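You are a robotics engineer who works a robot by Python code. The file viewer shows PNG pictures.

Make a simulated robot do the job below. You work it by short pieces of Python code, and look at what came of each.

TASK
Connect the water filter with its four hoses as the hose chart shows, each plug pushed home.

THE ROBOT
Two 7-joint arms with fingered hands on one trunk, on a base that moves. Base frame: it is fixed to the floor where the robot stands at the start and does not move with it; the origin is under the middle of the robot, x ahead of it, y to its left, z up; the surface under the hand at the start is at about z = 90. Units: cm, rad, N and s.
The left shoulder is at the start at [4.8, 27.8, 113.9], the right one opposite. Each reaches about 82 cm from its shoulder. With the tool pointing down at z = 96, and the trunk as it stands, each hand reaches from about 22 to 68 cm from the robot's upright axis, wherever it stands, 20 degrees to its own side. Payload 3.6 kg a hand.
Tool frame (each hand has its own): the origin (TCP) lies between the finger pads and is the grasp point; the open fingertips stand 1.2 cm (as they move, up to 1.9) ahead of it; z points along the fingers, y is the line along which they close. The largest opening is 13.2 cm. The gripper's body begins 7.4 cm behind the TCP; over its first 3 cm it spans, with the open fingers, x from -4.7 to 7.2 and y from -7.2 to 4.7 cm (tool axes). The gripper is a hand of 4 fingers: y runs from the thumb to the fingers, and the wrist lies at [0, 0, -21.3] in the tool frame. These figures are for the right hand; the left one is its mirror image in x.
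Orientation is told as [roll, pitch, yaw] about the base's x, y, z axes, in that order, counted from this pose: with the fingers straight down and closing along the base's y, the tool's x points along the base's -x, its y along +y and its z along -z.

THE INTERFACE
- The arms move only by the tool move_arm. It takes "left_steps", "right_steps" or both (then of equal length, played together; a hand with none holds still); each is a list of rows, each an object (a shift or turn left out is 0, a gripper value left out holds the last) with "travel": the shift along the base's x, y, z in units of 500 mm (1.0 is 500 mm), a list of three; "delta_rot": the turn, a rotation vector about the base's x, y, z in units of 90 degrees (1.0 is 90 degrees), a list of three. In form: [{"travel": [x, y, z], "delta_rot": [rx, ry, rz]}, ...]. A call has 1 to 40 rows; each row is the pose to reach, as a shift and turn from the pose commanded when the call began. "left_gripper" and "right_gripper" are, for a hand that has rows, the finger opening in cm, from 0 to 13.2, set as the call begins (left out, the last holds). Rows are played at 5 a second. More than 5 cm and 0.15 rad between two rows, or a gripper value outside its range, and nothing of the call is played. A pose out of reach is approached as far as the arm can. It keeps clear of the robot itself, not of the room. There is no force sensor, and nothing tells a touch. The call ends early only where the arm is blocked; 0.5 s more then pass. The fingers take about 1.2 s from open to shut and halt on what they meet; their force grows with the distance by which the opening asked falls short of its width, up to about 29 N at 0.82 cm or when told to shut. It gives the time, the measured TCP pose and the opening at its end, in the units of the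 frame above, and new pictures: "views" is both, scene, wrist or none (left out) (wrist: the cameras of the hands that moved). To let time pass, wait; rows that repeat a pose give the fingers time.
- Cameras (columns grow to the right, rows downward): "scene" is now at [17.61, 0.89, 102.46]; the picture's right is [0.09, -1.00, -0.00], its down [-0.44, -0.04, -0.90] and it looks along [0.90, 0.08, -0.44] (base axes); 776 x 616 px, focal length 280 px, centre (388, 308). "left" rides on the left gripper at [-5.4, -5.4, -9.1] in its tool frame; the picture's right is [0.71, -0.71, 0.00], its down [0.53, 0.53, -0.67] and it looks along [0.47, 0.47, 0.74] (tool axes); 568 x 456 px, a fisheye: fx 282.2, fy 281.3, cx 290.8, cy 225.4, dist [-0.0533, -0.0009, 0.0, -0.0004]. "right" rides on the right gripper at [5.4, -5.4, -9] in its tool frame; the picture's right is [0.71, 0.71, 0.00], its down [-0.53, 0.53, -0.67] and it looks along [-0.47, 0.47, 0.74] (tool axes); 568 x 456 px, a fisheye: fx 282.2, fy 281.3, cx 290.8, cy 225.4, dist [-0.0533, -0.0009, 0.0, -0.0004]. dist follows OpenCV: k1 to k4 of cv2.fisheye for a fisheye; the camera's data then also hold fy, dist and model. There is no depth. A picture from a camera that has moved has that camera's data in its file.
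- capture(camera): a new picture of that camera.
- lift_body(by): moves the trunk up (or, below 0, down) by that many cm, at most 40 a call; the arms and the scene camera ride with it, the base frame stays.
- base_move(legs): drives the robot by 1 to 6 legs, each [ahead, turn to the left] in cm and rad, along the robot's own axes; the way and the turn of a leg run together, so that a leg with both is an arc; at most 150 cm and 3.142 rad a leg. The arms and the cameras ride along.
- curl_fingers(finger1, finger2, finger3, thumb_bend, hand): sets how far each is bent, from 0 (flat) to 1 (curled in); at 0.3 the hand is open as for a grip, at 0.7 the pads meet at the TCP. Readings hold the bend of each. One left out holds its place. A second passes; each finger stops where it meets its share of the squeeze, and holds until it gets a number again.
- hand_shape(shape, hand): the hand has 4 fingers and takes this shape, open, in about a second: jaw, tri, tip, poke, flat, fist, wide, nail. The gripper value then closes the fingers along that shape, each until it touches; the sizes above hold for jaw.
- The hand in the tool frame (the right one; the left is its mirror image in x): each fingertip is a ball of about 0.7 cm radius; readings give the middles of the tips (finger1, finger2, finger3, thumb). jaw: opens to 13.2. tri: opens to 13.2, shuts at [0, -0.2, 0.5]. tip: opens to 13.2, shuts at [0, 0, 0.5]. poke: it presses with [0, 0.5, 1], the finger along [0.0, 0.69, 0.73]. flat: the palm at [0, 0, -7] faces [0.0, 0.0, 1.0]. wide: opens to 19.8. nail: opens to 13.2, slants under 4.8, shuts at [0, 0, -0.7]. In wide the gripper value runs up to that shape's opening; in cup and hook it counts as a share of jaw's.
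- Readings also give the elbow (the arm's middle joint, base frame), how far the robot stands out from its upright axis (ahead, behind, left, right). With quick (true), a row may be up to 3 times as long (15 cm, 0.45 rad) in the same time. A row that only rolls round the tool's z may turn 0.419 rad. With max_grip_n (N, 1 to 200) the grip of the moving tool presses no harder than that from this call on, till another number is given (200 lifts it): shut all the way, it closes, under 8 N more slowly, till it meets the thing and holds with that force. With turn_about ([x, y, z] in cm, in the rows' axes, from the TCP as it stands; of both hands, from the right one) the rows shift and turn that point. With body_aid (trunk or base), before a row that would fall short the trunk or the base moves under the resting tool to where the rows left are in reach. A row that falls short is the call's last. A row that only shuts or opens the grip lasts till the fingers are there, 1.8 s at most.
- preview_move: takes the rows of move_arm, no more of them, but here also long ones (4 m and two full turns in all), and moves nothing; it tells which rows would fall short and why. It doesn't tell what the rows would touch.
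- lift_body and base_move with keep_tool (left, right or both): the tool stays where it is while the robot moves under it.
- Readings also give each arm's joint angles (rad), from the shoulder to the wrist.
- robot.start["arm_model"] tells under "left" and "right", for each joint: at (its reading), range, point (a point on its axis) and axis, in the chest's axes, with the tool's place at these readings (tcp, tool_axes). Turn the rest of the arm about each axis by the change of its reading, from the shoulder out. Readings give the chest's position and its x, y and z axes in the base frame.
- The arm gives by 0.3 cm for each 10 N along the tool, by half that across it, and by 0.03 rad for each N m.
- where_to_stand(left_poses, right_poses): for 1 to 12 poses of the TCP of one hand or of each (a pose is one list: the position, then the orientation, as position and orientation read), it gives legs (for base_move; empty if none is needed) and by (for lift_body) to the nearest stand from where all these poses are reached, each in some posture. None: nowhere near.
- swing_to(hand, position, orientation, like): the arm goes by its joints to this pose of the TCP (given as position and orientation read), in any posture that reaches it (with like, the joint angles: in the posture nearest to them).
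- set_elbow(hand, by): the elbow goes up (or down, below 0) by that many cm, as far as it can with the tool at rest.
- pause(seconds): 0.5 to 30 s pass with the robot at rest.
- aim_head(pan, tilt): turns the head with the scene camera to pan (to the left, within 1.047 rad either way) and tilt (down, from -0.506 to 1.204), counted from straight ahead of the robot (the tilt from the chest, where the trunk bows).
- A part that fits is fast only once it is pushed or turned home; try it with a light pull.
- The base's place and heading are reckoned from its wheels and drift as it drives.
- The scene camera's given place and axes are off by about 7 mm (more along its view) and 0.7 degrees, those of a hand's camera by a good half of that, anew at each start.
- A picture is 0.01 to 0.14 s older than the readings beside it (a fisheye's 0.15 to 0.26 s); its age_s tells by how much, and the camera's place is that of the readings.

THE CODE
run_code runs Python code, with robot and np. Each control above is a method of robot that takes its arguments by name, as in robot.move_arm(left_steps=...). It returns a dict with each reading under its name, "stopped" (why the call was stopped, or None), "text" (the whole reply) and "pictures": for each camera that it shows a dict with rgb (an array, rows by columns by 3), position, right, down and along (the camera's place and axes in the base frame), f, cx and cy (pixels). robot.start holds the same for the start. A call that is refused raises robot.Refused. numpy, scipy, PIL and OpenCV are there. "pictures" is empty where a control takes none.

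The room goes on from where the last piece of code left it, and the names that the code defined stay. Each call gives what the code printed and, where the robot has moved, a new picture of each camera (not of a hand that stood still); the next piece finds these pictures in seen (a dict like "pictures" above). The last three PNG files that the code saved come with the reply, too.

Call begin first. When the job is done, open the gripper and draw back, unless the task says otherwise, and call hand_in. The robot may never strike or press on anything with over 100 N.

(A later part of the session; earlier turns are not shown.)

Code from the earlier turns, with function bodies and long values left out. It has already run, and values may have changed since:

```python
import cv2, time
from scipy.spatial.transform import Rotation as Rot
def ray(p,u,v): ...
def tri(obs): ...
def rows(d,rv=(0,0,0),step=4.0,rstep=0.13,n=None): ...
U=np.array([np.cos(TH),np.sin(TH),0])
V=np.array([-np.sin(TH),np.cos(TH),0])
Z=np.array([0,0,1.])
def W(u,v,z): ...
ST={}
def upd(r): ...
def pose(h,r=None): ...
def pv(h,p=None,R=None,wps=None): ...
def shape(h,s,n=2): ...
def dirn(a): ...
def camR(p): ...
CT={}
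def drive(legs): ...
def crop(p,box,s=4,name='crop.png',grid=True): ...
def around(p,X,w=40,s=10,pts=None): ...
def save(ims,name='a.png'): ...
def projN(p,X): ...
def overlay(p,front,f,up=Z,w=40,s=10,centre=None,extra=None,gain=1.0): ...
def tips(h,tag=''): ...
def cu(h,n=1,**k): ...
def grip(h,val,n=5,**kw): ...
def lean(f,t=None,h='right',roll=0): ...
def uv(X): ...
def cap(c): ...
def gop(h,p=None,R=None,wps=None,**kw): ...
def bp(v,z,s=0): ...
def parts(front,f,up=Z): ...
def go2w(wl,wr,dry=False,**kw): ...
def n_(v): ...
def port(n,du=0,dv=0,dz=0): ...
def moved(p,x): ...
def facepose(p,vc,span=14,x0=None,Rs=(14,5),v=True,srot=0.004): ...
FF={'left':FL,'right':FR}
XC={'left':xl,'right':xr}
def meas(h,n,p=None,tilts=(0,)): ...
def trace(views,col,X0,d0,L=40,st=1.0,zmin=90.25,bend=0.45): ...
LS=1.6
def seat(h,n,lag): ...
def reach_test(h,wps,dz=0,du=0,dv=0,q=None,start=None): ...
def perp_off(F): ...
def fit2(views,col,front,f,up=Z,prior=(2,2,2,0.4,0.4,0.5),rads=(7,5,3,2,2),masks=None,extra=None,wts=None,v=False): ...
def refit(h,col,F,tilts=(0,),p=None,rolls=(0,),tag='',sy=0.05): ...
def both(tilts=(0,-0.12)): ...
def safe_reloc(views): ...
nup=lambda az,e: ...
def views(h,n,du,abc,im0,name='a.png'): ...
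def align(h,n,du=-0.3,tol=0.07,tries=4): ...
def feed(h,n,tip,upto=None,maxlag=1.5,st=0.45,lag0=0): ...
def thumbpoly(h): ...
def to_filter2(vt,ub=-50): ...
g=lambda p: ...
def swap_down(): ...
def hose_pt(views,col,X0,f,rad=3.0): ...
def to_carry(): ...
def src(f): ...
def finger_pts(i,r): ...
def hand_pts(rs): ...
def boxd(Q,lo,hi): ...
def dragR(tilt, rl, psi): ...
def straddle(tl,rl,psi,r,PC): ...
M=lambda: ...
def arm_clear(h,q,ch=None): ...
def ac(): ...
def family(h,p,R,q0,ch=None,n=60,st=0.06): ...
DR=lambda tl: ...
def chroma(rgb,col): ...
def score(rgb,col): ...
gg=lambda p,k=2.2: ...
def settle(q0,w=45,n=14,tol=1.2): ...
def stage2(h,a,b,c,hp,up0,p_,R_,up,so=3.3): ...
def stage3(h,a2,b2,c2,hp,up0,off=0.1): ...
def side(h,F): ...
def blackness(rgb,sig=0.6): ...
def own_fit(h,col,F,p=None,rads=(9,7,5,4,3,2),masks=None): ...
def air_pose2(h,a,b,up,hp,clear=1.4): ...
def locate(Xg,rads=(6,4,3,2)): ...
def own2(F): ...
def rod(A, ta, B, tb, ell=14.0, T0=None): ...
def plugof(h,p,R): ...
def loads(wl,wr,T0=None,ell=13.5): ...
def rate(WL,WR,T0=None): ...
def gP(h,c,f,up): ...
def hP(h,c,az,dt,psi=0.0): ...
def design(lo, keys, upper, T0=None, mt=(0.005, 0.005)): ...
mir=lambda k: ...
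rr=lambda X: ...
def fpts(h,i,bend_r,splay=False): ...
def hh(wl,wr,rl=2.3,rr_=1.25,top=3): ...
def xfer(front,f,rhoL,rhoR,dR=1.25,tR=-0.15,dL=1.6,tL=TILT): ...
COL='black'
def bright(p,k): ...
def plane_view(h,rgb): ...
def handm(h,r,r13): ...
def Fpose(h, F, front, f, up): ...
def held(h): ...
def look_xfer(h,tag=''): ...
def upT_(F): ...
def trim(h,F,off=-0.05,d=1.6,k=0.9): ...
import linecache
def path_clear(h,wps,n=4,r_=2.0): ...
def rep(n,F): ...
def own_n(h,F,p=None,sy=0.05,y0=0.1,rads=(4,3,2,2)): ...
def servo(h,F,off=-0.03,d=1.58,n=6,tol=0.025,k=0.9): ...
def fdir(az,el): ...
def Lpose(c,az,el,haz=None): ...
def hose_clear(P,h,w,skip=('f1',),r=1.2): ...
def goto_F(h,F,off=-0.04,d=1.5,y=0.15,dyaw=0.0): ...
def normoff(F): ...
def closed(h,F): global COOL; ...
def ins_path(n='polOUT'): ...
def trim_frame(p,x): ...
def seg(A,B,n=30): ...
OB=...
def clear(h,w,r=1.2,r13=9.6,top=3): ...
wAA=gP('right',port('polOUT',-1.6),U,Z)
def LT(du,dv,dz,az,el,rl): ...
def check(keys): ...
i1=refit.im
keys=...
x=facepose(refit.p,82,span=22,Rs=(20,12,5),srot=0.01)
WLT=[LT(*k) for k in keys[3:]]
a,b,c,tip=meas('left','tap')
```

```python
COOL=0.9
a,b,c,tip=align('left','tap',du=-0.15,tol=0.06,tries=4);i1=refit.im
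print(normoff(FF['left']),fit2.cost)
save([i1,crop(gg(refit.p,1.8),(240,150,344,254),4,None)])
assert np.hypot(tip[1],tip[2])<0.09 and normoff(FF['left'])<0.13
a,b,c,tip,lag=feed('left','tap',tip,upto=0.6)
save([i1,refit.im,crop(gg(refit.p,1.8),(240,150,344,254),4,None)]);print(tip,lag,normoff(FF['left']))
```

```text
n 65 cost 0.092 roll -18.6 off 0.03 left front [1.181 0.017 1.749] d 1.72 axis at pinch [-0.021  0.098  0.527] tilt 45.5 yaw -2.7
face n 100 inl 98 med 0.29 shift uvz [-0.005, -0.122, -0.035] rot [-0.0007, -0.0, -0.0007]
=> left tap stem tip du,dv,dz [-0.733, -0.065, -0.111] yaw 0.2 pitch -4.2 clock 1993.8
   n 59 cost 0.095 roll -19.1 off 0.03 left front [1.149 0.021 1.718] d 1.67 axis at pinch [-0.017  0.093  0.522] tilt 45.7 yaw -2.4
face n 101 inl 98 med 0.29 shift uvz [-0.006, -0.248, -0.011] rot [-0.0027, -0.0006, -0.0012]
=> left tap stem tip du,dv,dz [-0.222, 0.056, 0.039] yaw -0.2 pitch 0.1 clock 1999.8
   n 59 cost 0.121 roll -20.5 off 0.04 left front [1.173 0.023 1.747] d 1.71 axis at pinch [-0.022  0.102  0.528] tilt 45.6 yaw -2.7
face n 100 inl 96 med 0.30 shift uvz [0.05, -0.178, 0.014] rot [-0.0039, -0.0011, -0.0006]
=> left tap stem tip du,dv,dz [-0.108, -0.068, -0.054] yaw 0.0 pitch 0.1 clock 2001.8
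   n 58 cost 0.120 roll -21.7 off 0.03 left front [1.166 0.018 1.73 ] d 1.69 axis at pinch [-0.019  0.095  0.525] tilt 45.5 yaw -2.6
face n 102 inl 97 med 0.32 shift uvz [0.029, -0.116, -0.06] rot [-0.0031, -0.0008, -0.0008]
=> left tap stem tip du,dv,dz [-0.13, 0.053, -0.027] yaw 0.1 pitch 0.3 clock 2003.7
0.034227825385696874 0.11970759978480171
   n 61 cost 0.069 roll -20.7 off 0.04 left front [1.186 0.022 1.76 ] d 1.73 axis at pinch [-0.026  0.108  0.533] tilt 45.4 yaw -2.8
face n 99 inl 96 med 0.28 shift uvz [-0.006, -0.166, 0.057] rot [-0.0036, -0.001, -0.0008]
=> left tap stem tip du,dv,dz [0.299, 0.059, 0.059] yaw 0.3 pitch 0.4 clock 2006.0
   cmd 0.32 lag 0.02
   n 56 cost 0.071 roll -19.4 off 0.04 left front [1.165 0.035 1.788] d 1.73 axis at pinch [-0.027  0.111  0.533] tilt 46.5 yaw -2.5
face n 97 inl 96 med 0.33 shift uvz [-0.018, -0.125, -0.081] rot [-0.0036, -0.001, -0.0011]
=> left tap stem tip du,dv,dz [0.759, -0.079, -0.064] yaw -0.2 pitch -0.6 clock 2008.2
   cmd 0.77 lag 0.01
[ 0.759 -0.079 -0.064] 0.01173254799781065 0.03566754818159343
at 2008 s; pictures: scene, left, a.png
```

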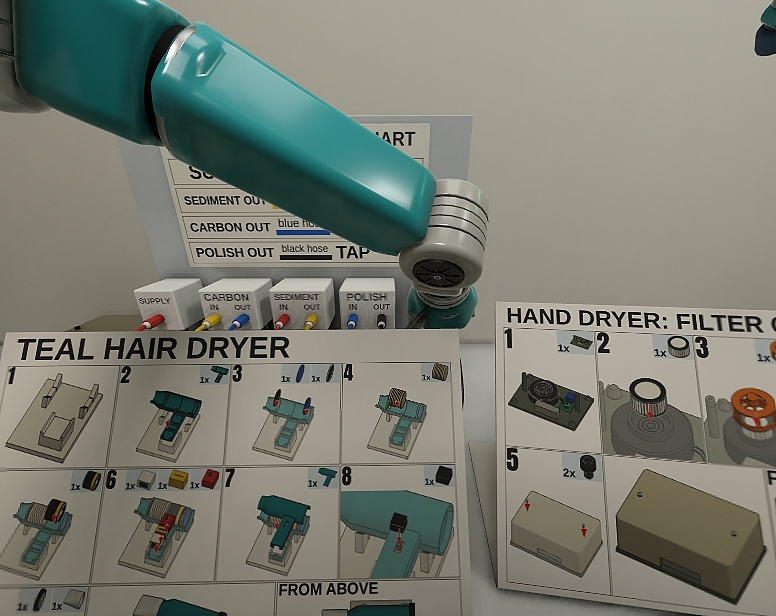

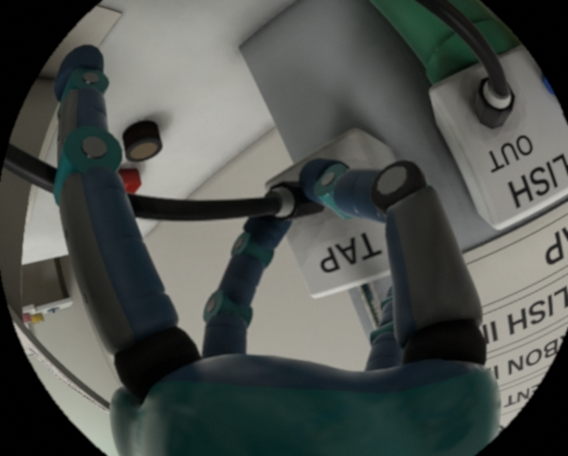

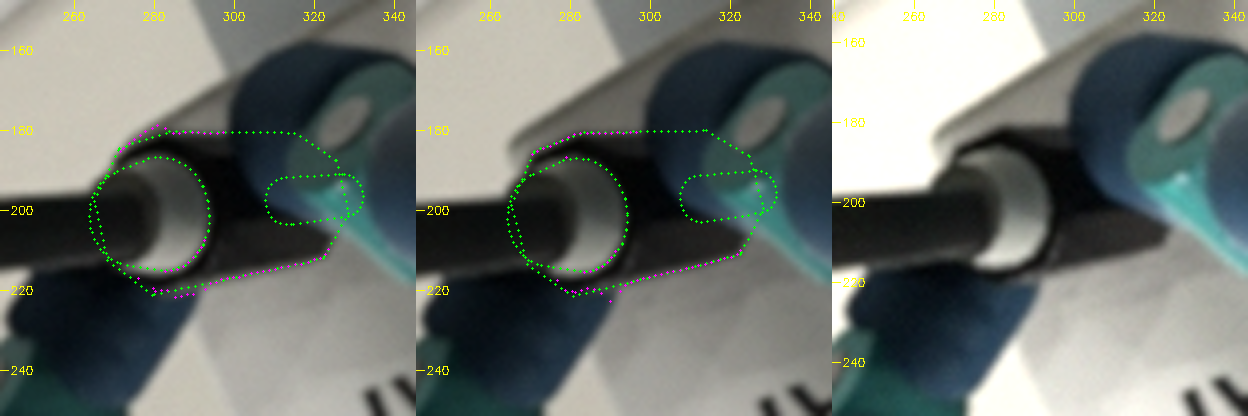

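```python
a,b,c,tip,lag=feed('left','tap',tip,lag0=lag)
save([refit.im,crop(gg(refit.p,1.8),(240,150,344,254),4,None)]);print(tip,lag,normoff(FF['left']));tips('left')
```

```text
n 59 cost 0.047 roll -18.3 off 0.03 left front [1.105 0.06  1.783] d 1.69 axis at pinch [-0.021  0.108  0.523] tilt 48.2 yaw -1.6
face n 98 inl 95 med 0.33 shift uvz [-0.008, -0.248, 0.017] rot [-0.0031, -0.0008, -0.0014]
=> left tap stem tip du,dv,dz [1.063, -0.109, -0.054] yaw -1.5 pitch -2.2 clock 2009.6
   cmd 1.22 lag 0.16
   n 58 cost 0.053 roll -18.6 off 0.03 left front [1.114 0.035 1.745] d 1.67 axis at pinch [-0.021  0.108  0.526] tilt 47.0 yaw -2.5
face n 96 inl 91 med 0.33 shift uvz [0.017, -0.256, -0.17] rot [-0.0034, -0.0009, -0.0009]
=> left tap stem tip du,dv,dz [1.242, -0.075, -0.056] yaw -0.3 pitch -1.2 clock 2010.6
   cmd 1.57 lag 0.33
   n 58 cost 0.042 roll -17.6 off 0.03 left front [1.055 0.033 1.699] d 1.59 axis at pinch [-0.019  0.101  0.523] tilt 47.6 yaw -2.5
face n 96 inl 91 med 0.33 shift uvz [0.025, -0.19, -0.148] rot [-0.002, -0.0004, -0.0009]
=> left tap stem tip du,dv,dz [1.311, -0.104, -0.063] yaw -0.6 pitch -2.0 clock 2011.8
   cmd 1.92 lag 0.61
   n 58 cost 0.056 roll -18.3 off 0.03 left front [1.072 0.034 1.69 ] d 1.60 axis at pinch [-0.019  0.109  0.525] tilt 46.9 yaw -2.7
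face n 93 inl 87 med 0.32 shift uvz [-0.147, -0.174, 0.038] rot [-0.002, -0.0005, -0.0005]
=> left tap stem tip du,dv,dz [1.452, -0.103, -0.059] yaw -0.3 pitch -1.5 clock 2012.8
   cmd 2.27 lag 0.82
   n 57 cost 0.068 roll -17.4 off 0.03 left front [1.054 0.009 1.67 ] d 1.57 axis at pinch [-0.018  0.103  0.525] tilt 46.9 yaw -3.4
face n 91 inl 84 med 0.34 shift uvz [-0.062, -0.302, -0.041] rot [-0.0024, -0.0006, -0.0005]
=> left tap stem tip du,dv,dz [1.821, -0.016, -0.061] yaw 0.3 pitch -1.6 clock 2014.1
   cmd 2.62 lag 0.80
CLICK
[ 1.821 -0.016 -0.061] 0.799164607006738 0.0281159477442647
 bend [0.04, 0.67, 0.15, 0.67] f2 [0.03 1.2  0.49] th [-0.03 -1.03  0.47] dist 2.23 f1 [-9.76  0.   -0.92] f3 [ 8.58 -0.03 -0.1 ] open 8.36
at 2014 s; pictures: scene, left, a.png
```

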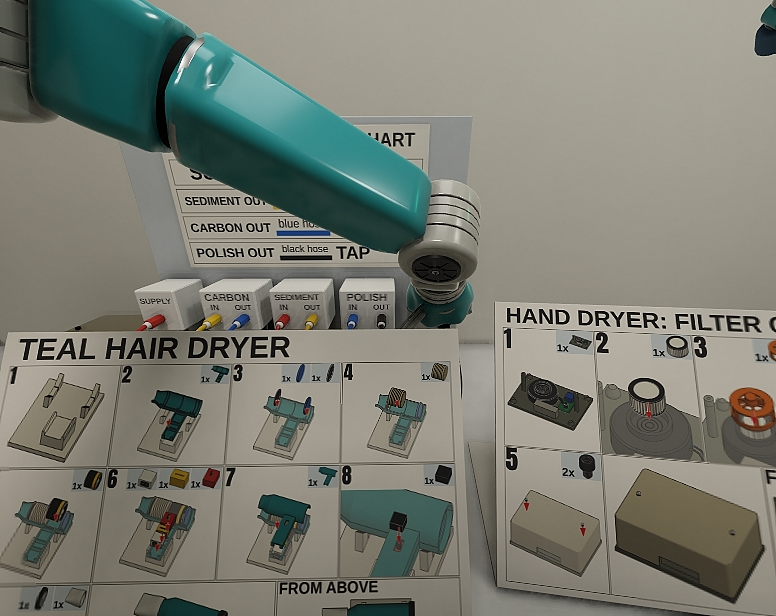

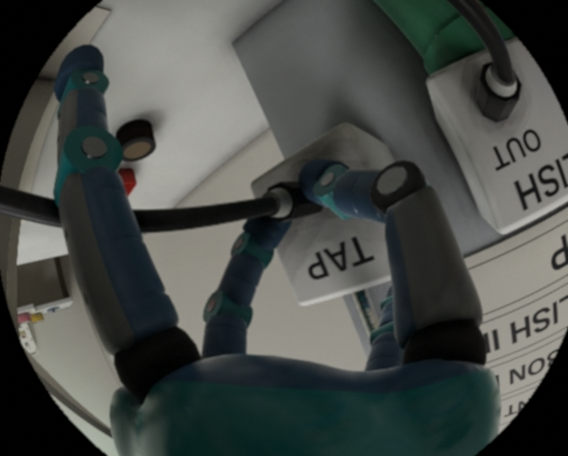

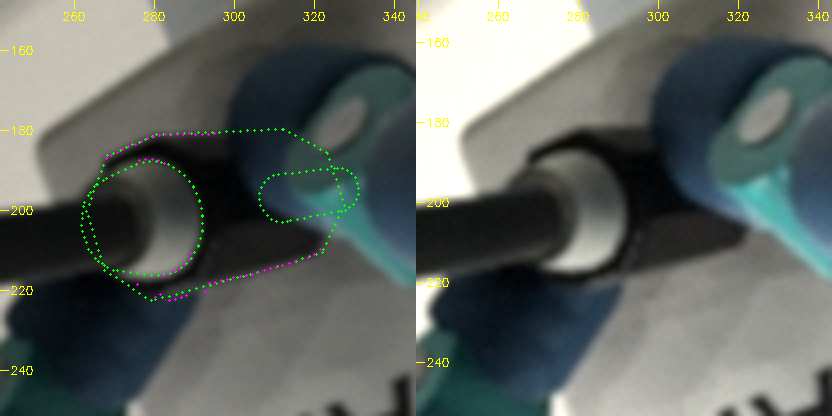

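```python
d_=seat('left','tap',lag-0.1)
save([refit.im])
p,R=pose('left');print(uv(p))
def rot_about(p,R,c,rv):
    Q=Rot.from_rotvec(rv).as_matrix();return c+Q@(p-c),Q@R
wps=[(p-0.4*U+1.2*Z+0.3*V,R),(p-0.9*U+3*Z+1.2*V,R),(p-1.5*U+6*Z+3*V,R),(p-2.5*U+10*Z+5*V,R),(p-5*U+18*Z+9*V,R)]
for w in [(p,R)]+wps: print(clear('left',w,r=2.2,r13=9.2,top=4))
```

```text
moved [0.025, -0.012, -0.01] f2 [0.03, 1.2, 0.49] th [-0.03, -1.03, 0.47] None
   n 58 cost 0.066 roll -18.8 off 0.03 left front [1.042 0.041 1.654] d 1.55 axis at pinch [-0.02   0.114  0.526] tilt 46.7 yaw -2.7
face n 90 inl 83 med 0.35 shift uvz [-0.066, -0.307, -0.048] rot [-0.0025, -0.0007, -0.0005]
=> left tap stem tip du,dv,dz [1.83, -0.08, -0.059] yaw -0.5 pitch -1.4 clock 2015.1
moved [-0.21, 0.182, -0.03] f2 [0.06, 1.22, 0.54] th [-0.13, -1.03, 0.44] None
   n 54 cost 0.063 roll -18.8 off 0.05 left front [ 1.168 -0.002  1.79 ] d 1.73 axis at pinch [-0.028  0.124  0.54 ] tilt 46.3 yaw -4.2
face n 94 inl 90 med 0.33 shift uvz [-0.0, -0.177, -0.051] rot [-0.0013, -0.0001, -0.0007]
=> left tap stem tip du,dv,dz [1.813, 0.131, -0.028] yaw 1.3 pitch -0.8 clock 2016.7
moved [0.044, -0.006, 0.0] f2 [0.06, 1.22, 0.54] th [-0.13, -1.03, 0.44] None
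SEAT tap pushed 1.83 pulled 1.81
[ 32.229  76.674 110.25 ]
[(0.5, 'th', 'heads'), (0.7, 'f2', 'heads'), (1.7, 'f3', 'spout'), (2.3, 'f3', 'panel')]
[(0.9, 'th', 'heads'), (1.1, 'f2', 'heads'), (2.0, 'f3', 'spout'), (2.6, 'palm', 'b1')]
[(1.4, 'th', 'heads'), (1.6, 'f2', 'heads'), (1.9, 'cam', 'b2'), (2.9, 'f3', 'spout')]
[(1.2, 'cam', 'b2'), (2.2, 'th', 'heads'), (2.7, 'f2', 'heads'), (3.7, 'f2', 'spout')]
[(3.2, 'cam', 'b2'), (3.3, 'f2', 'spout'), (4.8, 'f3', 'panel'), (5.3, 'f1', 'b2')]
[(5.8, 'f1', 'b2'), (7.3, 'f3', 'panel'), (8.3, 'f2', 'spout'), (10.6, 'cam', 'b2')]
at 2018 s; pictures: scene, a.png
```

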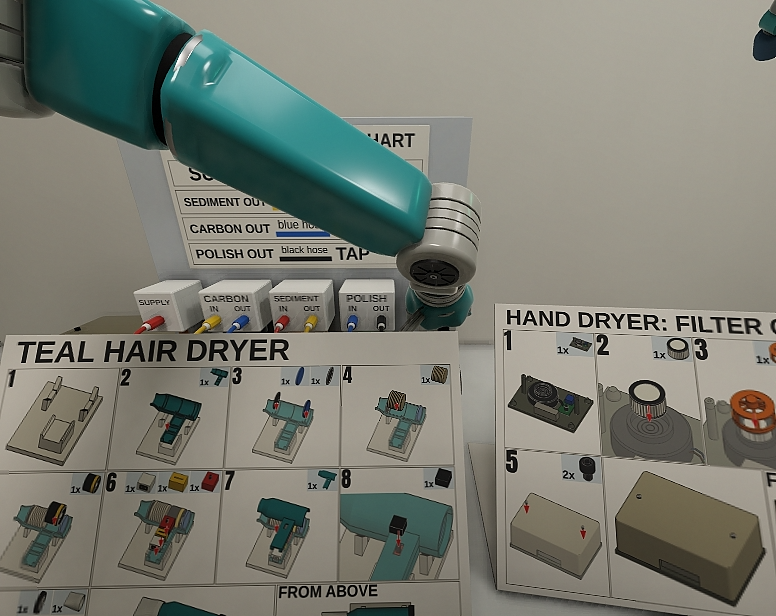

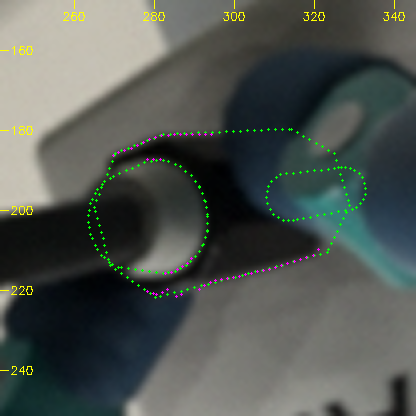

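```python
cu('left',1,finger2=0.61,thumb_bend=0.6)
gop('left',wps=wps[:3],step=2.0,v=False);upd(robot.pause(seconds=0.5))
l1=cap('left')
gop('left',wps=wps[3:],step=2.5);upd(robot.pause(seconds=0.5))
save([bright(l1,1.4)['rgb']],'b.png')
```

```text
{'finger2': 0.61, 'thumb_bend': 0.6} bend [0.06, 0.61, 0.07, 0.6] f2 [-0.03  2.17  0.55] th [-0.03 -2.27  0.47] dist 4.44 f1 [-9.56  0.07 -1.05] f3 [ 9.51  0.   -0.79] open 8.47
left uvz [ 27.3    85.735 128.29 ] rpy [0.244 0.792 3.271] q [ 1.922  0.623 -1.663  1.773  1.058 -1.079  0.253] elb [  4.892 115.841 151.68 ] stop None
at 2023 s; pictures: scene, left, b.png
```

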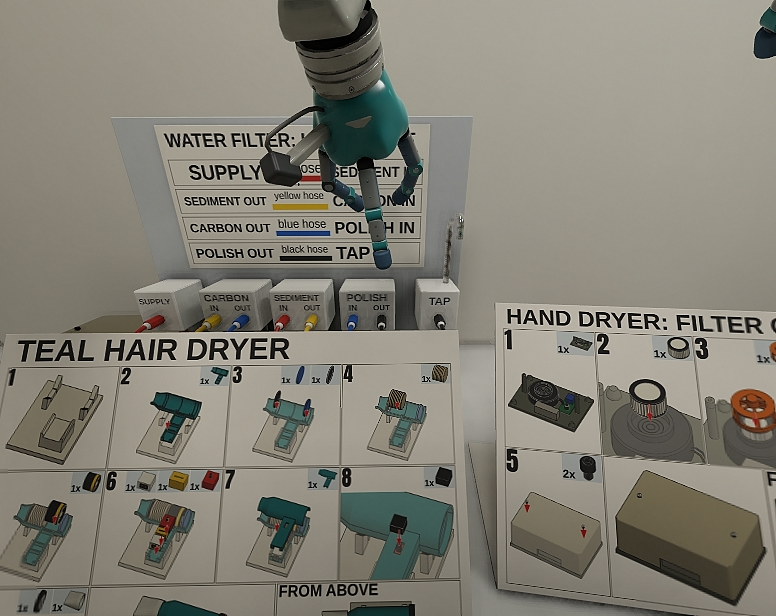

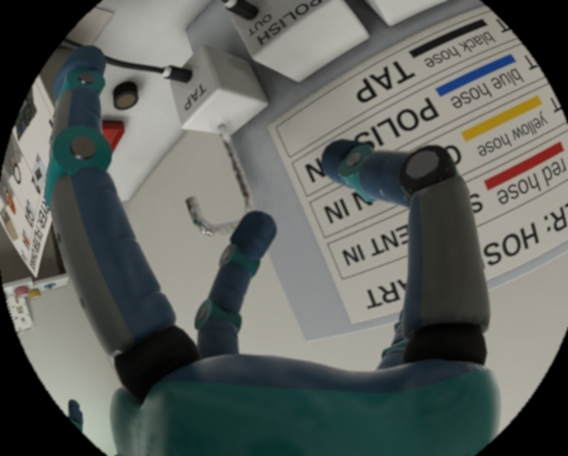

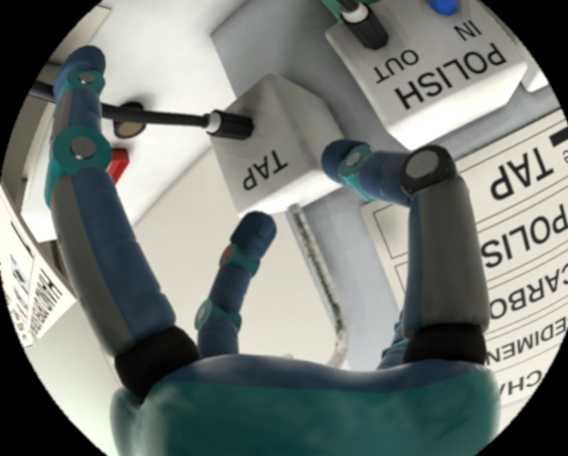

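```python
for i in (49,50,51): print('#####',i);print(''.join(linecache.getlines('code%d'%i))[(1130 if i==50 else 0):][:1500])
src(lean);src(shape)
def look_pose(h,eye,target,down_hint):
    # tool pose whose camera sits at eye and looks at target, with the picture's down toward down_hint
    al=n_(target-eye);dn=n_(down_hint-al*(down_hint@al));Rc=np.c_[np.cross(dn,al),dn,al];R=Rc@camR(CT[h]).T;return eye-R@CT[h]['position'],R
print(camR(CT['left']),CT['left']['position'])
p,R=pose('left')
w1=(W(24,100,134),lean(dirn(-0.3),0.1,'left'))
print(clear('left',w1),pv('left',wps=[w1]));reach_test('left',[w1])
```

```text
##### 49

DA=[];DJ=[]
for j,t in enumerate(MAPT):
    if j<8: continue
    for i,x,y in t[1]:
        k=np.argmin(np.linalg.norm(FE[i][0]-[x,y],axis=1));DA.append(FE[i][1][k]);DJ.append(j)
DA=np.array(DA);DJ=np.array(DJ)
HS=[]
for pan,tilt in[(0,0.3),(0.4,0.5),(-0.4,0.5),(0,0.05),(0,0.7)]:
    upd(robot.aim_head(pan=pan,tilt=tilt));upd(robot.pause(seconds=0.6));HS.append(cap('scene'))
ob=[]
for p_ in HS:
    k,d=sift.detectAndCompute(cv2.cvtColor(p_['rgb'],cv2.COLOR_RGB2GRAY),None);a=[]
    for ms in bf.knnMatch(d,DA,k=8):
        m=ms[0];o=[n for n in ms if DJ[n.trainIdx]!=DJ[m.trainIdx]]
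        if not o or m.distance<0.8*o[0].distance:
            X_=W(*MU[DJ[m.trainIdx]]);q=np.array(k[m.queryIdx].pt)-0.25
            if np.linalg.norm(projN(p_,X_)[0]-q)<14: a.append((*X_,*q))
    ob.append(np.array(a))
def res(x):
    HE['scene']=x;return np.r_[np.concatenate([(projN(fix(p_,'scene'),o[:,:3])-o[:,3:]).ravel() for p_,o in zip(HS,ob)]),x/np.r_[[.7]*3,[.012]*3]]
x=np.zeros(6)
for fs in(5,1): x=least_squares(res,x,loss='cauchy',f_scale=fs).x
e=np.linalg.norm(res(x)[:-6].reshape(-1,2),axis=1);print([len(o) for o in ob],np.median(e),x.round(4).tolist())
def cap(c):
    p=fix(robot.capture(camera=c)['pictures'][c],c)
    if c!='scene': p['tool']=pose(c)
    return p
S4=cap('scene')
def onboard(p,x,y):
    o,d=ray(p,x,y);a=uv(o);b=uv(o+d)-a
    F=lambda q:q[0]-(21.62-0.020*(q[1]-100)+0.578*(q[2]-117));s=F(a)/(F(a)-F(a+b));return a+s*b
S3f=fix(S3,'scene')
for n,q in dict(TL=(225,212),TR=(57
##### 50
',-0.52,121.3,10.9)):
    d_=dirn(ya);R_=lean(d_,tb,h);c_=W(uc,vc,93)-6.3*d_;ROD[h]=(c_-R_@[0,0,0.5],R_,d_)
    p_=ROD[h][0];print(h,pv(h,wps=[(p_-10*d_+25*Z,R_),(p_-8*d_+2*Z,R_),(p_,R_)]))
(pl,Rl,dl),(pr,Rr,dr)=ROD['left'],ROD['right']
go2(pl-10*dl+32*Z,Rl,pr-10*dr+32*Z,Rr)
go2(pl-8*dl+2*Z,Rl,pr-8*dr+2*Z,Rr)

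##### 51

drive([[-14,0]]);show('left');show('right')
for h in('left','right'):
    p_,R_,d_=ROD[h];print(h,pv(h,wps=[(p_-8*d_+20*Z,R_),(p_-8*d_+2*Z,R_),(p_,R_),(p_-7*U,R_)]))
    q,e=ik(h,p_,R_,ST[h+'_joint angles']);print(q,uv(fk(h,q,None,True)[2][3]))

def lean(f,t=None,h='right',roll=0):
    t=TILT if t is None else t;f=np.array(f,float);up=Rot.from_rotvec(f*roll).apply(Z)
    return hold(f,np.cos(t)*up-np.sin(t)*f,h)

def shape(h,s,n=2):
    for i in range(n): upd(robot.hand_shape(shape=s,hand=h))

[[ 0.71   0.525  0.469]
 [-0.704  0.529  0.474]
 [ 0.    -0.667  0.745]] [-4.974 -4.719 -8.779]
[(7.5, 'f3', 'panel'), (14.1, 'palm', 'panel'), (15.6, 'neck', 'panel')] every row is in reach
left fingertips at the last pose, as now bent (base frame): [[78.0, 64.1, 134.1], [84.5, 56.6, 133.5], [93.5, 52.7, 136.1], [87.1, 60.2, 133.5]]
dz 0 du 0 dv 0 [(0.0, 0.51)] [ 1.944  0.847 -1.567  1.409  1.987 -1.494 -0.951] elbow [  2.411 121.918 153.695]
at 2023 s; pictures: scene
```

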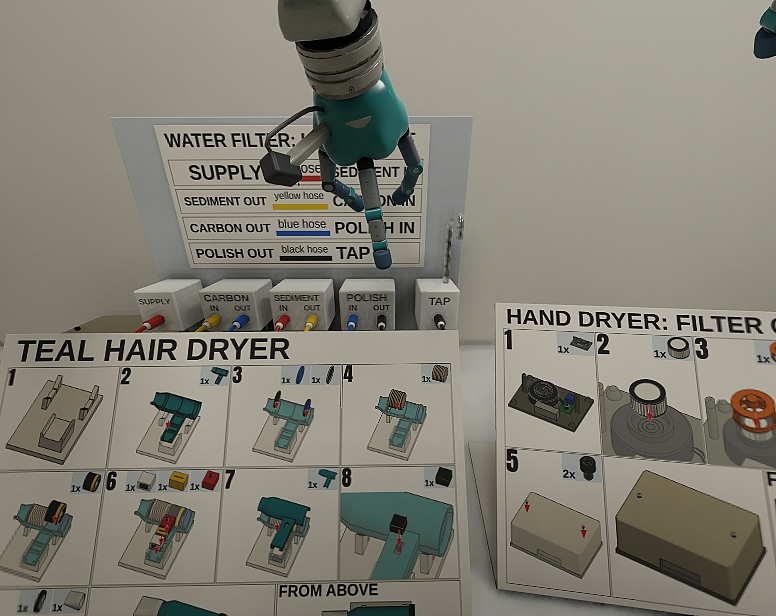

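```python
gop('left',wps=[(W(25,96,134),lean(dirn(0.0),0.35,'left')),(W(26,104,134),lean(dirn(-0.1),0.05,'left'))],step=3.5,rstep=0.13,left_gripper=11)
upd(robot.pause(seconds=0.7));D1=cap('left')
gop('left',wps=[(W(25,86,135),lean(dirn(-0.1),0.0,'left'))],step=3.5)
upd(robot.pause(seconds=0.7));D2=cap('left')
save([cv2.resize(bright(D1,1.4)['rgb'],None,fx=2,fy=2,interpolation=cv2.INTER_CUBIC)]);save([cv2.resize(bright(D2,1.4)['rgb'],None,fx=2,fy=2,interpolation=cv2.INTER_CUBIC)],'b.png')
```

```text
left uvz [ 25.971 104.236 134.04 ] rpy [0.    0.043 3.041] q [ 1.89   0.859 -1.532  1.278  1.965 -1.6   -0.887] elb [  2.829 122.65  152.35 ] stop None
left uvz [ 25.008  86.037 135.01 ] rpy [-0.006 -0.001  3.038] q [ 1.998  0.326 -1.508  0.791  2.035 -1.695 -0.805] elb [  4.69  105.896 151.82 ] stop None
at 2028 s; pictures: scene, left, a.png, b.png
```

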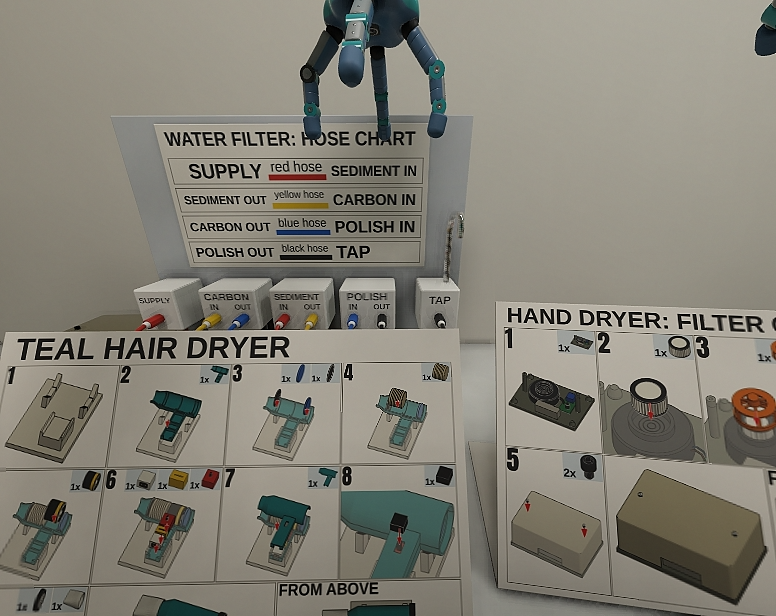

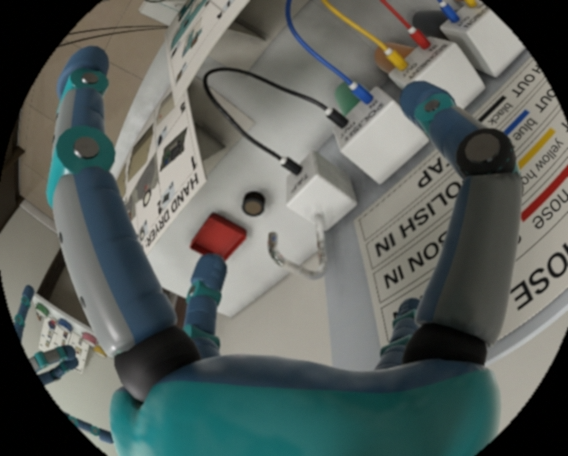

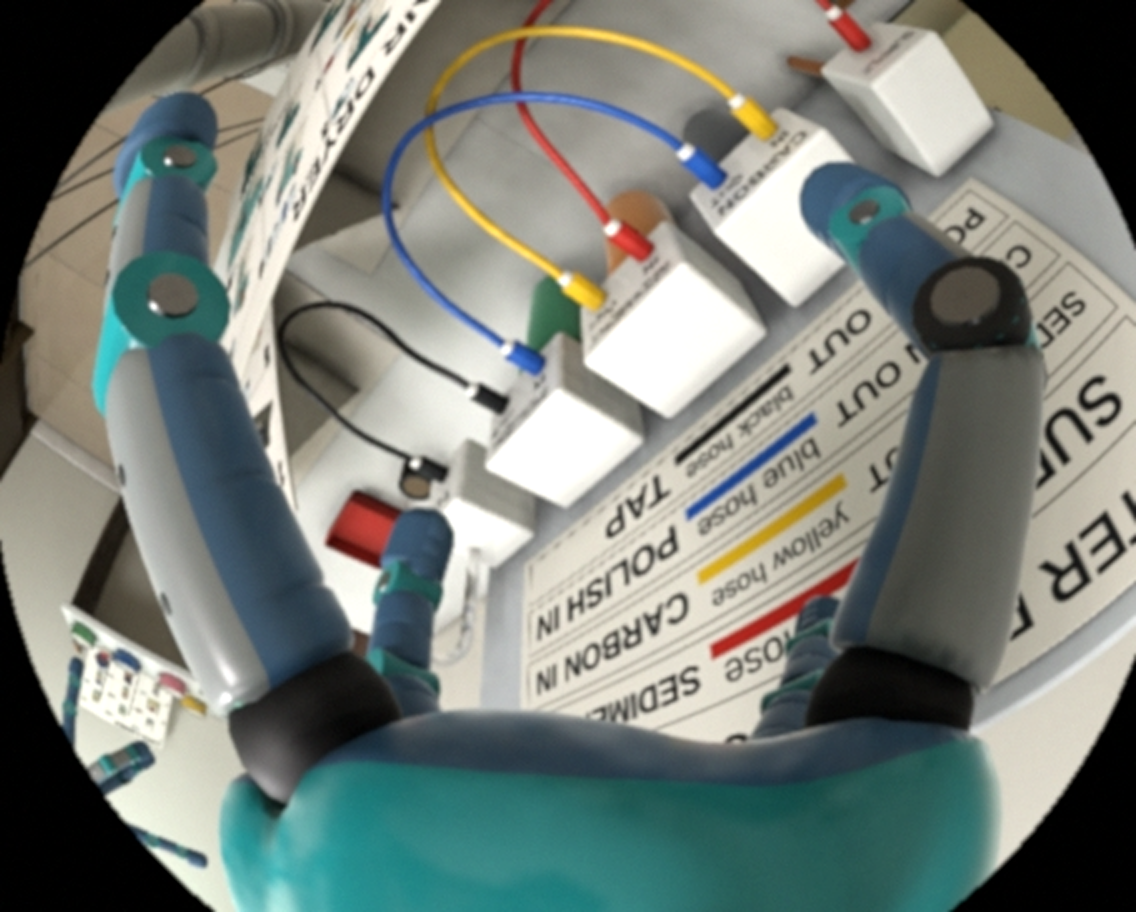

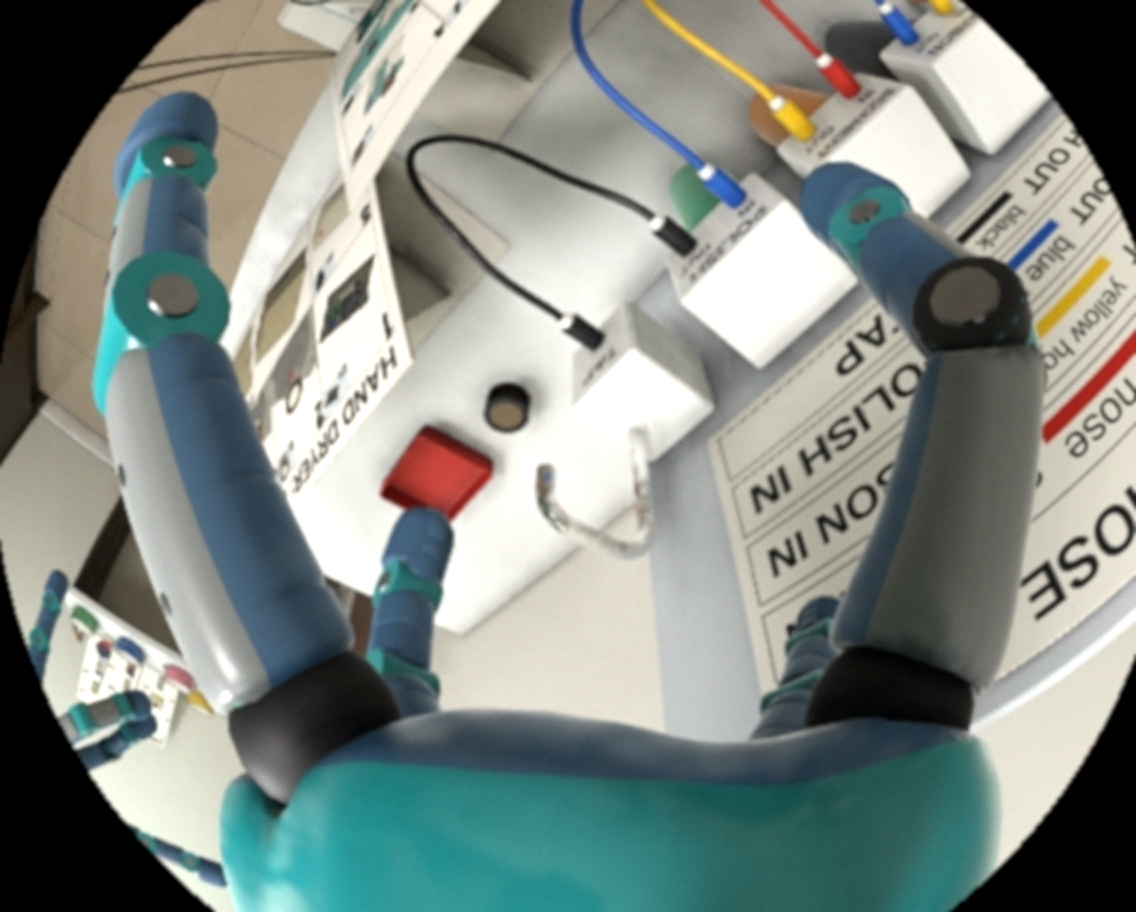

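```python
Dm=[]
for D,vc in((D1,100),(D2,85)):
    x=facepose(D,vc,span=24,Rs=(20,10,5),srot=0.01);Dm.append(moved(D,x) if x is not None else D)
def T2(q1,q2): 
    X,e=tri([(Dm[0],q1[0]/2-0.25,q1[1]/2-0.25),(Dm[1],q2[0]/2-0.25,q2[1]/2-0.25)]);return uv(X).round(1),e
print('strut foot',T2((385,208),(530,78)))
COOL=0.0
for col,n,L in(('black','polOUT',34),('blue','polIN',16)):
    try:
        P=trace(Dm,col,port(n,-3.4),-U,L=L,zmin=92);print(col);print(np.array([uv(X) for X in P[::2]]).round(1).tolist())
    except Exception as e: print(col,e)
    if col=='black': Pb=P
save([around(Dm[0],W(22,80,106),70,4,list(Pb)),around(Dm[1],W(22,80,106),70,4,list(Pb))])
```

```text
face n 133 inl 131 med 0.19 shift uvz [0.127, -0.055, -0.052] rot [0.0, -0.0006, -0.0046]
face n 149 inl 149 med 0.20 shift uvz [0.023, -0.13, 0.03] rot [0.0002, -0.0009, -0.0044]
strut foot (array([18.3, 86.7, 93.2]), [0.48, 0.48])
black
[[30.6, 85.6, 110.0], [28.6, 85.5, 109.7], [27.0, 84.8, 108.8], [25.6, 84.0, 107.6], [24.4, 83.4, 106.1], [23.1, 82.9, 104.7], [21.6, 82.3, 103.6], [19.8, 81.6, 102.9], [18.0, 80.8, 102.6], [16.4, 79.7, 102.6], [15.1, 78.1, 102.7], [14.3, 76.3, 102.6], [14.1, 74.4, 102.1], [14.7, 72.8, 101.1], [15.6, 71.6, 99.7], [16.2, 70.4, 98.3], [16.9, 69.1, 96.9], [17.5, 67.9, 95.5]]
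blue
[[30.6, 90.2, 110.0], [28.6, 90.3, 109.9], [26.6, 90.3, 109.5], [24.7, 90.3, 109.0], [22.9, 90.5, 108.3], [21.1, 91.1, 107.4], [19.6, 92.0, 106.6], [18.4, 93.4, 105.8], [17.4, 94.8, 104.8]]
at 2028 s; pictures: a.png
```

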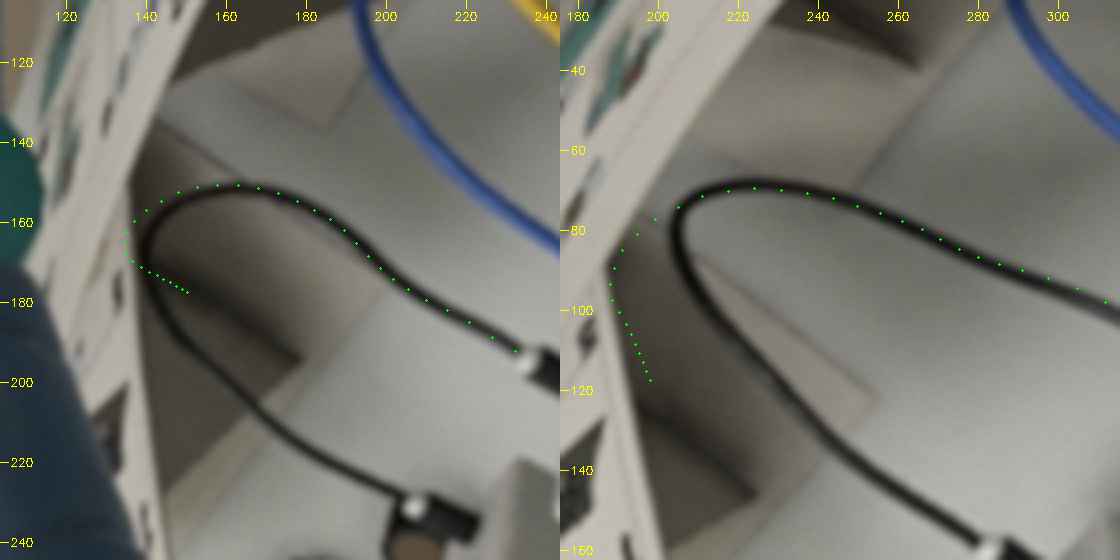

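```python
go2w([(W(18,100,137),lean(dirn(-0.1),0.3,'left')),(W(16,112,138),lean(dirn(0),0.7,'left'))],[(W(16,60,138),lean(dirn(0),0.7)),(W(16,68,138),lean(dirn(0),0.7))],step=4,rstep=0.13)
drive([[-19,0]])
for h in('left','right'): shape(h,'jaw',1)
upd(robot.move_arm(left_steps=rows([0,0,0],n=7),right_steps=rows([0,0,0],n=7),left_gripper=0.0,right_gripper=0.0,max_grip_n=10));tips('left');tips('right')
upd(robot.aim_head(pan=0.2,tilt=0.5));upd(robot.pause(seconds=0.7))
s_=cap('scene');x=facepose(s_,98,span=26,Rs=(30,12,5),srot=0.02)
nB=n_(-U+0.578*Z-0.02*V)
def pushpose(h,v,s,z=97):
    R=lean(dirn(0.02),np.radians(60),h);return bp(v,z,s)+1.2*nB,R
for h,v in(('left',112),('right',85)):
    w=[(pushpose(h,v,12)[0]+20*Z,pushpose(h,v,12)[1]),pushpose(h,v,10),pushpose(h,v,0)];reach_test(h,w);print(pv(h,wps=w))
```

```text
left uvz [ 16.182 111.903 137.98 ] rpy [0.001 0.699 3.139] q [ 2.018  1.518 -1.534  2.297  1.463 -1.265 -0.312] elb [-11.551 137.284 154.06 ] stop None
right uvz [ 16.023  67.982 137.72 ] rpy [-0.004 -0.704 -0.   ] q [ 1.829  1.103 -1.199  2.238  1.381 -1.566 -0.019] elb [ -0.975  39.236 152.55 ] stop None
base None [-46.675  84.374  -0.   ]
 bend [0.7, 0.69, 0.7, 0.7] f2 [-0.05  0.76  0.72] th [-0.03 -0.77  0.59] dist 1.54 f1 [-0.5  -0.06  0.6 ] f3 [0.46 0.08 0.65] open 0.0
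 bend [0.69, 0.7, 0.7, 0.7] f2 [0.   0.55 0.59] th [-0.01 -0.5   0.63] dist 1.05 f1 [ 0.69 -0.03  0.71] f3 [-0.72  0.01  0.52] open 0.0
face n 166 inl 166 med 0.18 shift uvz [0.059, -0.1, -0.031] rot [0.0001, 0.0003, 0.0003]
dz 0 du 0 dv 0 [(0.098, 0.06), (0.01, 0.06), (0.0, 0.11)] [ 1.422  0.629 -2.417  1.645 -0.102 -1.069  1.102] elbow [-13.353 122.044 134.982]
left hand would fall short: row 2, 3 (row 2: joint 4, 6 at its end (1 is at the shoulder); short by 2.2 cm and 0.052 rad; another posture of the arm reaches the last pose; with body_aid the robot looks for a place from which the rows are in reach)
left fingertips at the last pose, as now bent (base frame): [[75.3, 74.5, 96.8], [75.4, 73.8, 97.2], [75.8, 74.4, 97.7], [75.8, 75.1, 97.2]]
dz 0 du 0 dv 0 [(0.0, 0.22), (0.0, 0.29), (0.0, 0.47)] [ 1.3    0.069 -1.97   1.171  0.256 -1.154  0.597] elbow [-14.248  63.247 127.099]
every row is in reach
right fingertips at the last pose, as now bent (base frame): [[67.1, 48.9, 96.6], [67.5, 49.3, 97.2], [67.7, 48.7, 97.8], [67.2, 48.3, 97.2]]
at 2043 s; pictures: scene, right, left
```

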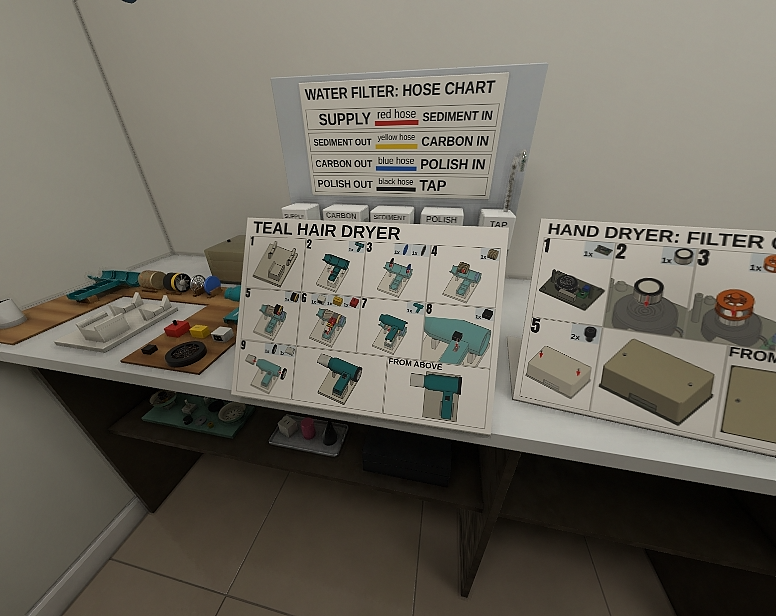

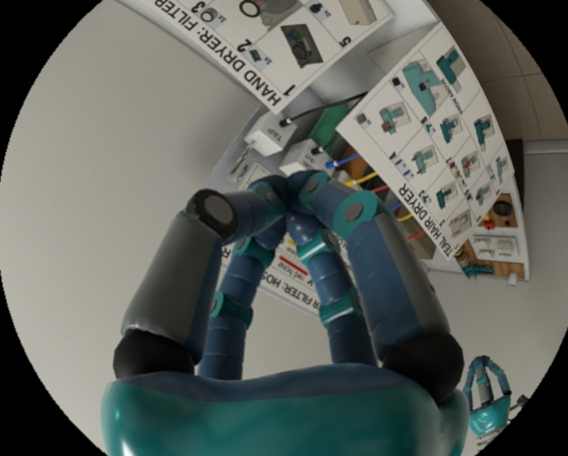

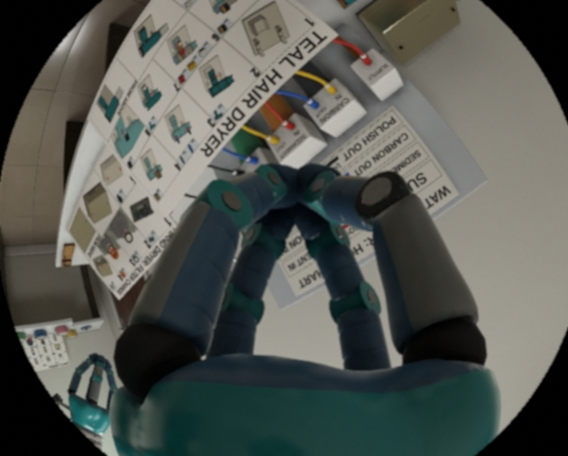

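```python
sm=moved(s_,x)
for nm,q,z in(('TL',(247.3,217.8),116.6),('TR',(508.6,225.7),116.6),('BL',(231,394.5),90.2),('BR',(490,434),90.2)):
    o,d=ray(sm,*q);X=uv(o+d*(z-o[2])/d[2]);print(nm,X.round(1),'s %.1f'%(uv(bp(X[1],z))[0]-X[0]))
def pushpose(h,v,s,z=97,t=45,az=0.02):
    R=lean(dirn(az),np.radians(t),h);T=np.array(ST[h+'_fingertips']);lead=min((R@f_)@nB for f_ in T)-0.72
    return bp(v,z,s)-lead*nB,R
PW={}
for h,v,az in(('left',112,-0.15),('right',85,0.1)):
    w=[(pushpose(h,v,9,az=az)[0]+24*Z+4*U,pushpose(h,v,9,az=az)[1]),pushpose(h,v,9,az=az),pushpose(h,v,0,az=az)];reach_test(h,w);print(pv(h,wps=w));PW[h]=w
    A=handm(h,0.7,0.7)
    print({k:(round(float(min((w[2][0]+w[2][1]@q_-bp(v,97))@nB for q_ in pts)-rad),1),round(float(min((w[2][0]+w[2][1]@q_)[2] for q_ in pts)-rad),1)) for k,(pts,rad) in A.items()})
```

```text
TL [ 14.1 119.  116.6] s 6.9
TR [ 16.3  77.7 116.6] s 5.5
BL [  0.3 119.7  90.2] s 5.4
BR [ 1.2 77.5 90.2] s 5.4
dz 0 du 0 dv 0 [(0.0, 0.19), (0.0, 0.27), (0.0, 0.56)] [ 1.113  0.952 -1.765  1.665  0.176 -0.67   0.171] elbow [-19.526 131.873 131.527]
every row is in reach
left fingertips at the last pose, as now bent (base frame): [[74.9, 74.6, 96.9], [75.0, 73.8, 97.2], [75.6, 74.3, 97.6], [75.6, 75.1, 97.2]]
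{'f1': (2.2, 91.3), 'f2': (0.2, 96.6), 'f3': (-1.6, 102.0), 'th': (0.0, 96.6), 'palm': (7.5, 100.2), 'neck': (8.6, 102.1), 'wrist': (16.2, 107.2), 'cam': (9.5, 98.3)}
dz 0 du 0 dv 0 [(0.0, 0.3), (0.0, 0.61), (0.0, 0.59)] [ 1.289  0.185 -1.774  1.227  0.482 -1.001  0.23 ] elbow [-13.313  60.048 128.041]
every row is in reach
right fingertips at the last pose, as now bent (base frame): [[66.7, 49.0, 96.6], [67.2, 49.4, 97.2], [67.6, 48.8, 97.7], [67.0, 48.4, 97.2]]
{'f1': (2.2, 91.3), 'f2': (0.1, 96.5), 'f3': (-1.7, 102.0), 'th': (0.0, 96.5), 'palm': (7.5, 100.2), 'neck': (8.6, 102.1), 'wrist': (16.3, 107.2), 'cam': (10.1, 98.3)}
at 2043 s; pictures: scene
```

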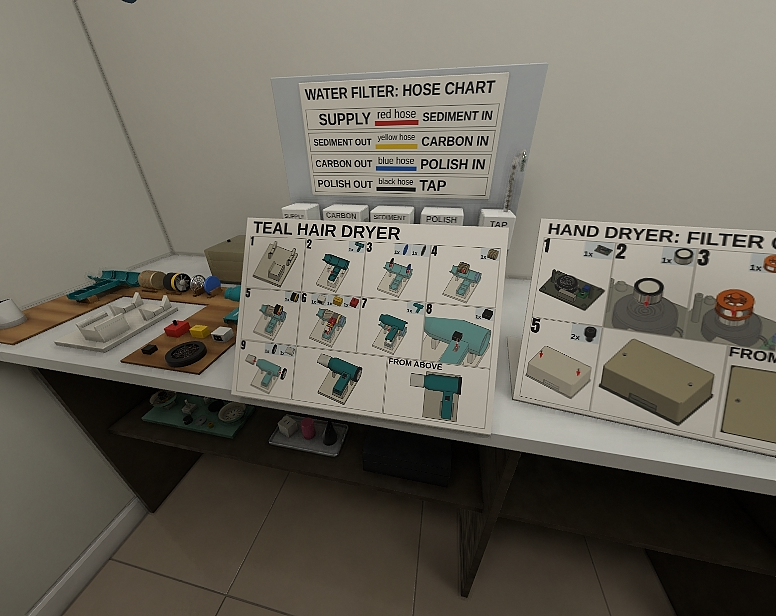

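```python
PP=lambda s:([pushpose('left',112,s,az=-0.15)],[pushpose('right',85,s,az=0.1)])
go2w(PW['left'][:2],PW['right'][:2],step=3.5,rstep=0.12)
go2w(*PP(6.4),step=1.0);upd(robot.pause(seconds=0.5));B1=cap('scene')
go2w(*PP(4.2),step=0.3);upd(robot.pause(seconds=0.5));B2=cap('scene')
def bmeas(p,ref=s_):
    pm=moved(p,facepose(p,98,span=26,Rs=(10,5),srot=0.01,v=False));rm=moved(ref,x);out=[]
    g=lambda im:cv2.cvtColor(im,cv2.COLOR_RGB2GRAY).astype(np.float32)
    def tex(pp,s,v0,dv=0):
        vv,zz=np.meshgrid(np.arange(v0-5,v0+5,0.15),np.arange(103,115.5,0.15));X=np.array([bp(a+dv,b,s) for a,b in zip(vv.ravel(),zz.ravel())]);q=projN(pp,X).astype(np.float32)
        return cv2.remap(g(pp['rgb']),q[:,0].reshape(vv.shape),q[:,1].reshape(vv.shape),cv2.INTER_LINEAR)
    for v0 in(112,98,85):
        t0=tex(rm,5.6,v0);sc=[(np.corrcoef(t0.ravel(),tex(pm,s,v0,dv).ravel())[0,1],s,dv) for s in np.arange(-1,6.3,0.3) for dv in(-0.6,-0.3,0,0.3,0.6)]
        out.append(np.round(max(sc),2).tolist())
    print('board (corr,s,dv) left,mid,right',out)
bmeas(B1);bmeas(B2);tips('left');tips('right')
```

```text
left uvz [ -0.518 111.827  97.75 ] rpy [0.007 0.785 2.994] q [ 0.988  1.082 -1.744  2.    -0.005 -0.885  0.244] elb [-23.512 135.599 131.09 ] stop None
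right uvz [-0.003 84.916 97.55 ] rpy [-0.001 -0.785  0.101] q [ 1.255  0.229 -1.801  1.578  0.368 -1.276  0.405] elb [-13.486  58.466 127.39 ] stop None
left uvz [  2.226 111.965  97.62 ] rpy [-0.01   0.789  2.983] q [ 1.018  1.051 -1.735  1.915  0.042 -0.836  0.215] elb [-22.621 134.605 130.71 ] stop None
right uvz [ 2.941 84.87  97.65 ] rpy [-0.003 -0.785  0.101] q [ 1.265  0.229 -1.782  1.489  0.396 -1.199  0.349] elb [-13.231  58.585 127.69 ] stop None
left uvz [  4.343 112.11   97.69 ] rpy [-0.003  0.783  2.994] q [ 1.044  1.023 -1.731  1.834  0.098 -0.782  0.19 ] elb [-21.507 133.856 131.41 ] stop None
right uvz [ 4.901 85.045 97.75 ] rpy [-0.003 -0.785  0.101] q [ 1.279  0.216 -1.782  1.414  0.424 -1.138  0.318] elb [-13.132  59.222 127.89 ] stop None
board (corr,s,dv) left,mid,right [[0.94, 5.6, 0.0], [0.96, 5.6, 0.0], [0.84, 5.6, 0.0]]
board (corr,s,dv) left,mid,right [[0.94, 3.8, 0.0], [0.92, 3.8, 0.0], [0.77, 3.8, 0.0]]
 bend [0.7, 0.69, 0.7, 0.7] f2 [-0.05  0.76  0.72] th [ 0.01 -0.81  0.63] dist 1.57 f1 [-0.6   0.    0.59] f3 [0.46 0.08 0.65] open 0.0
 bend [0.69, 0.7, 0.7, 0.7] f2 [0.   0.55 0.59] th [-0.01 -0.5   0.63] dist 1.05 f1 [ 0.69 -0.03  0.71] f3 [-0.72  0.01  0.52] open 0.0
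at 2050 s; pictures: scene, right, left
```

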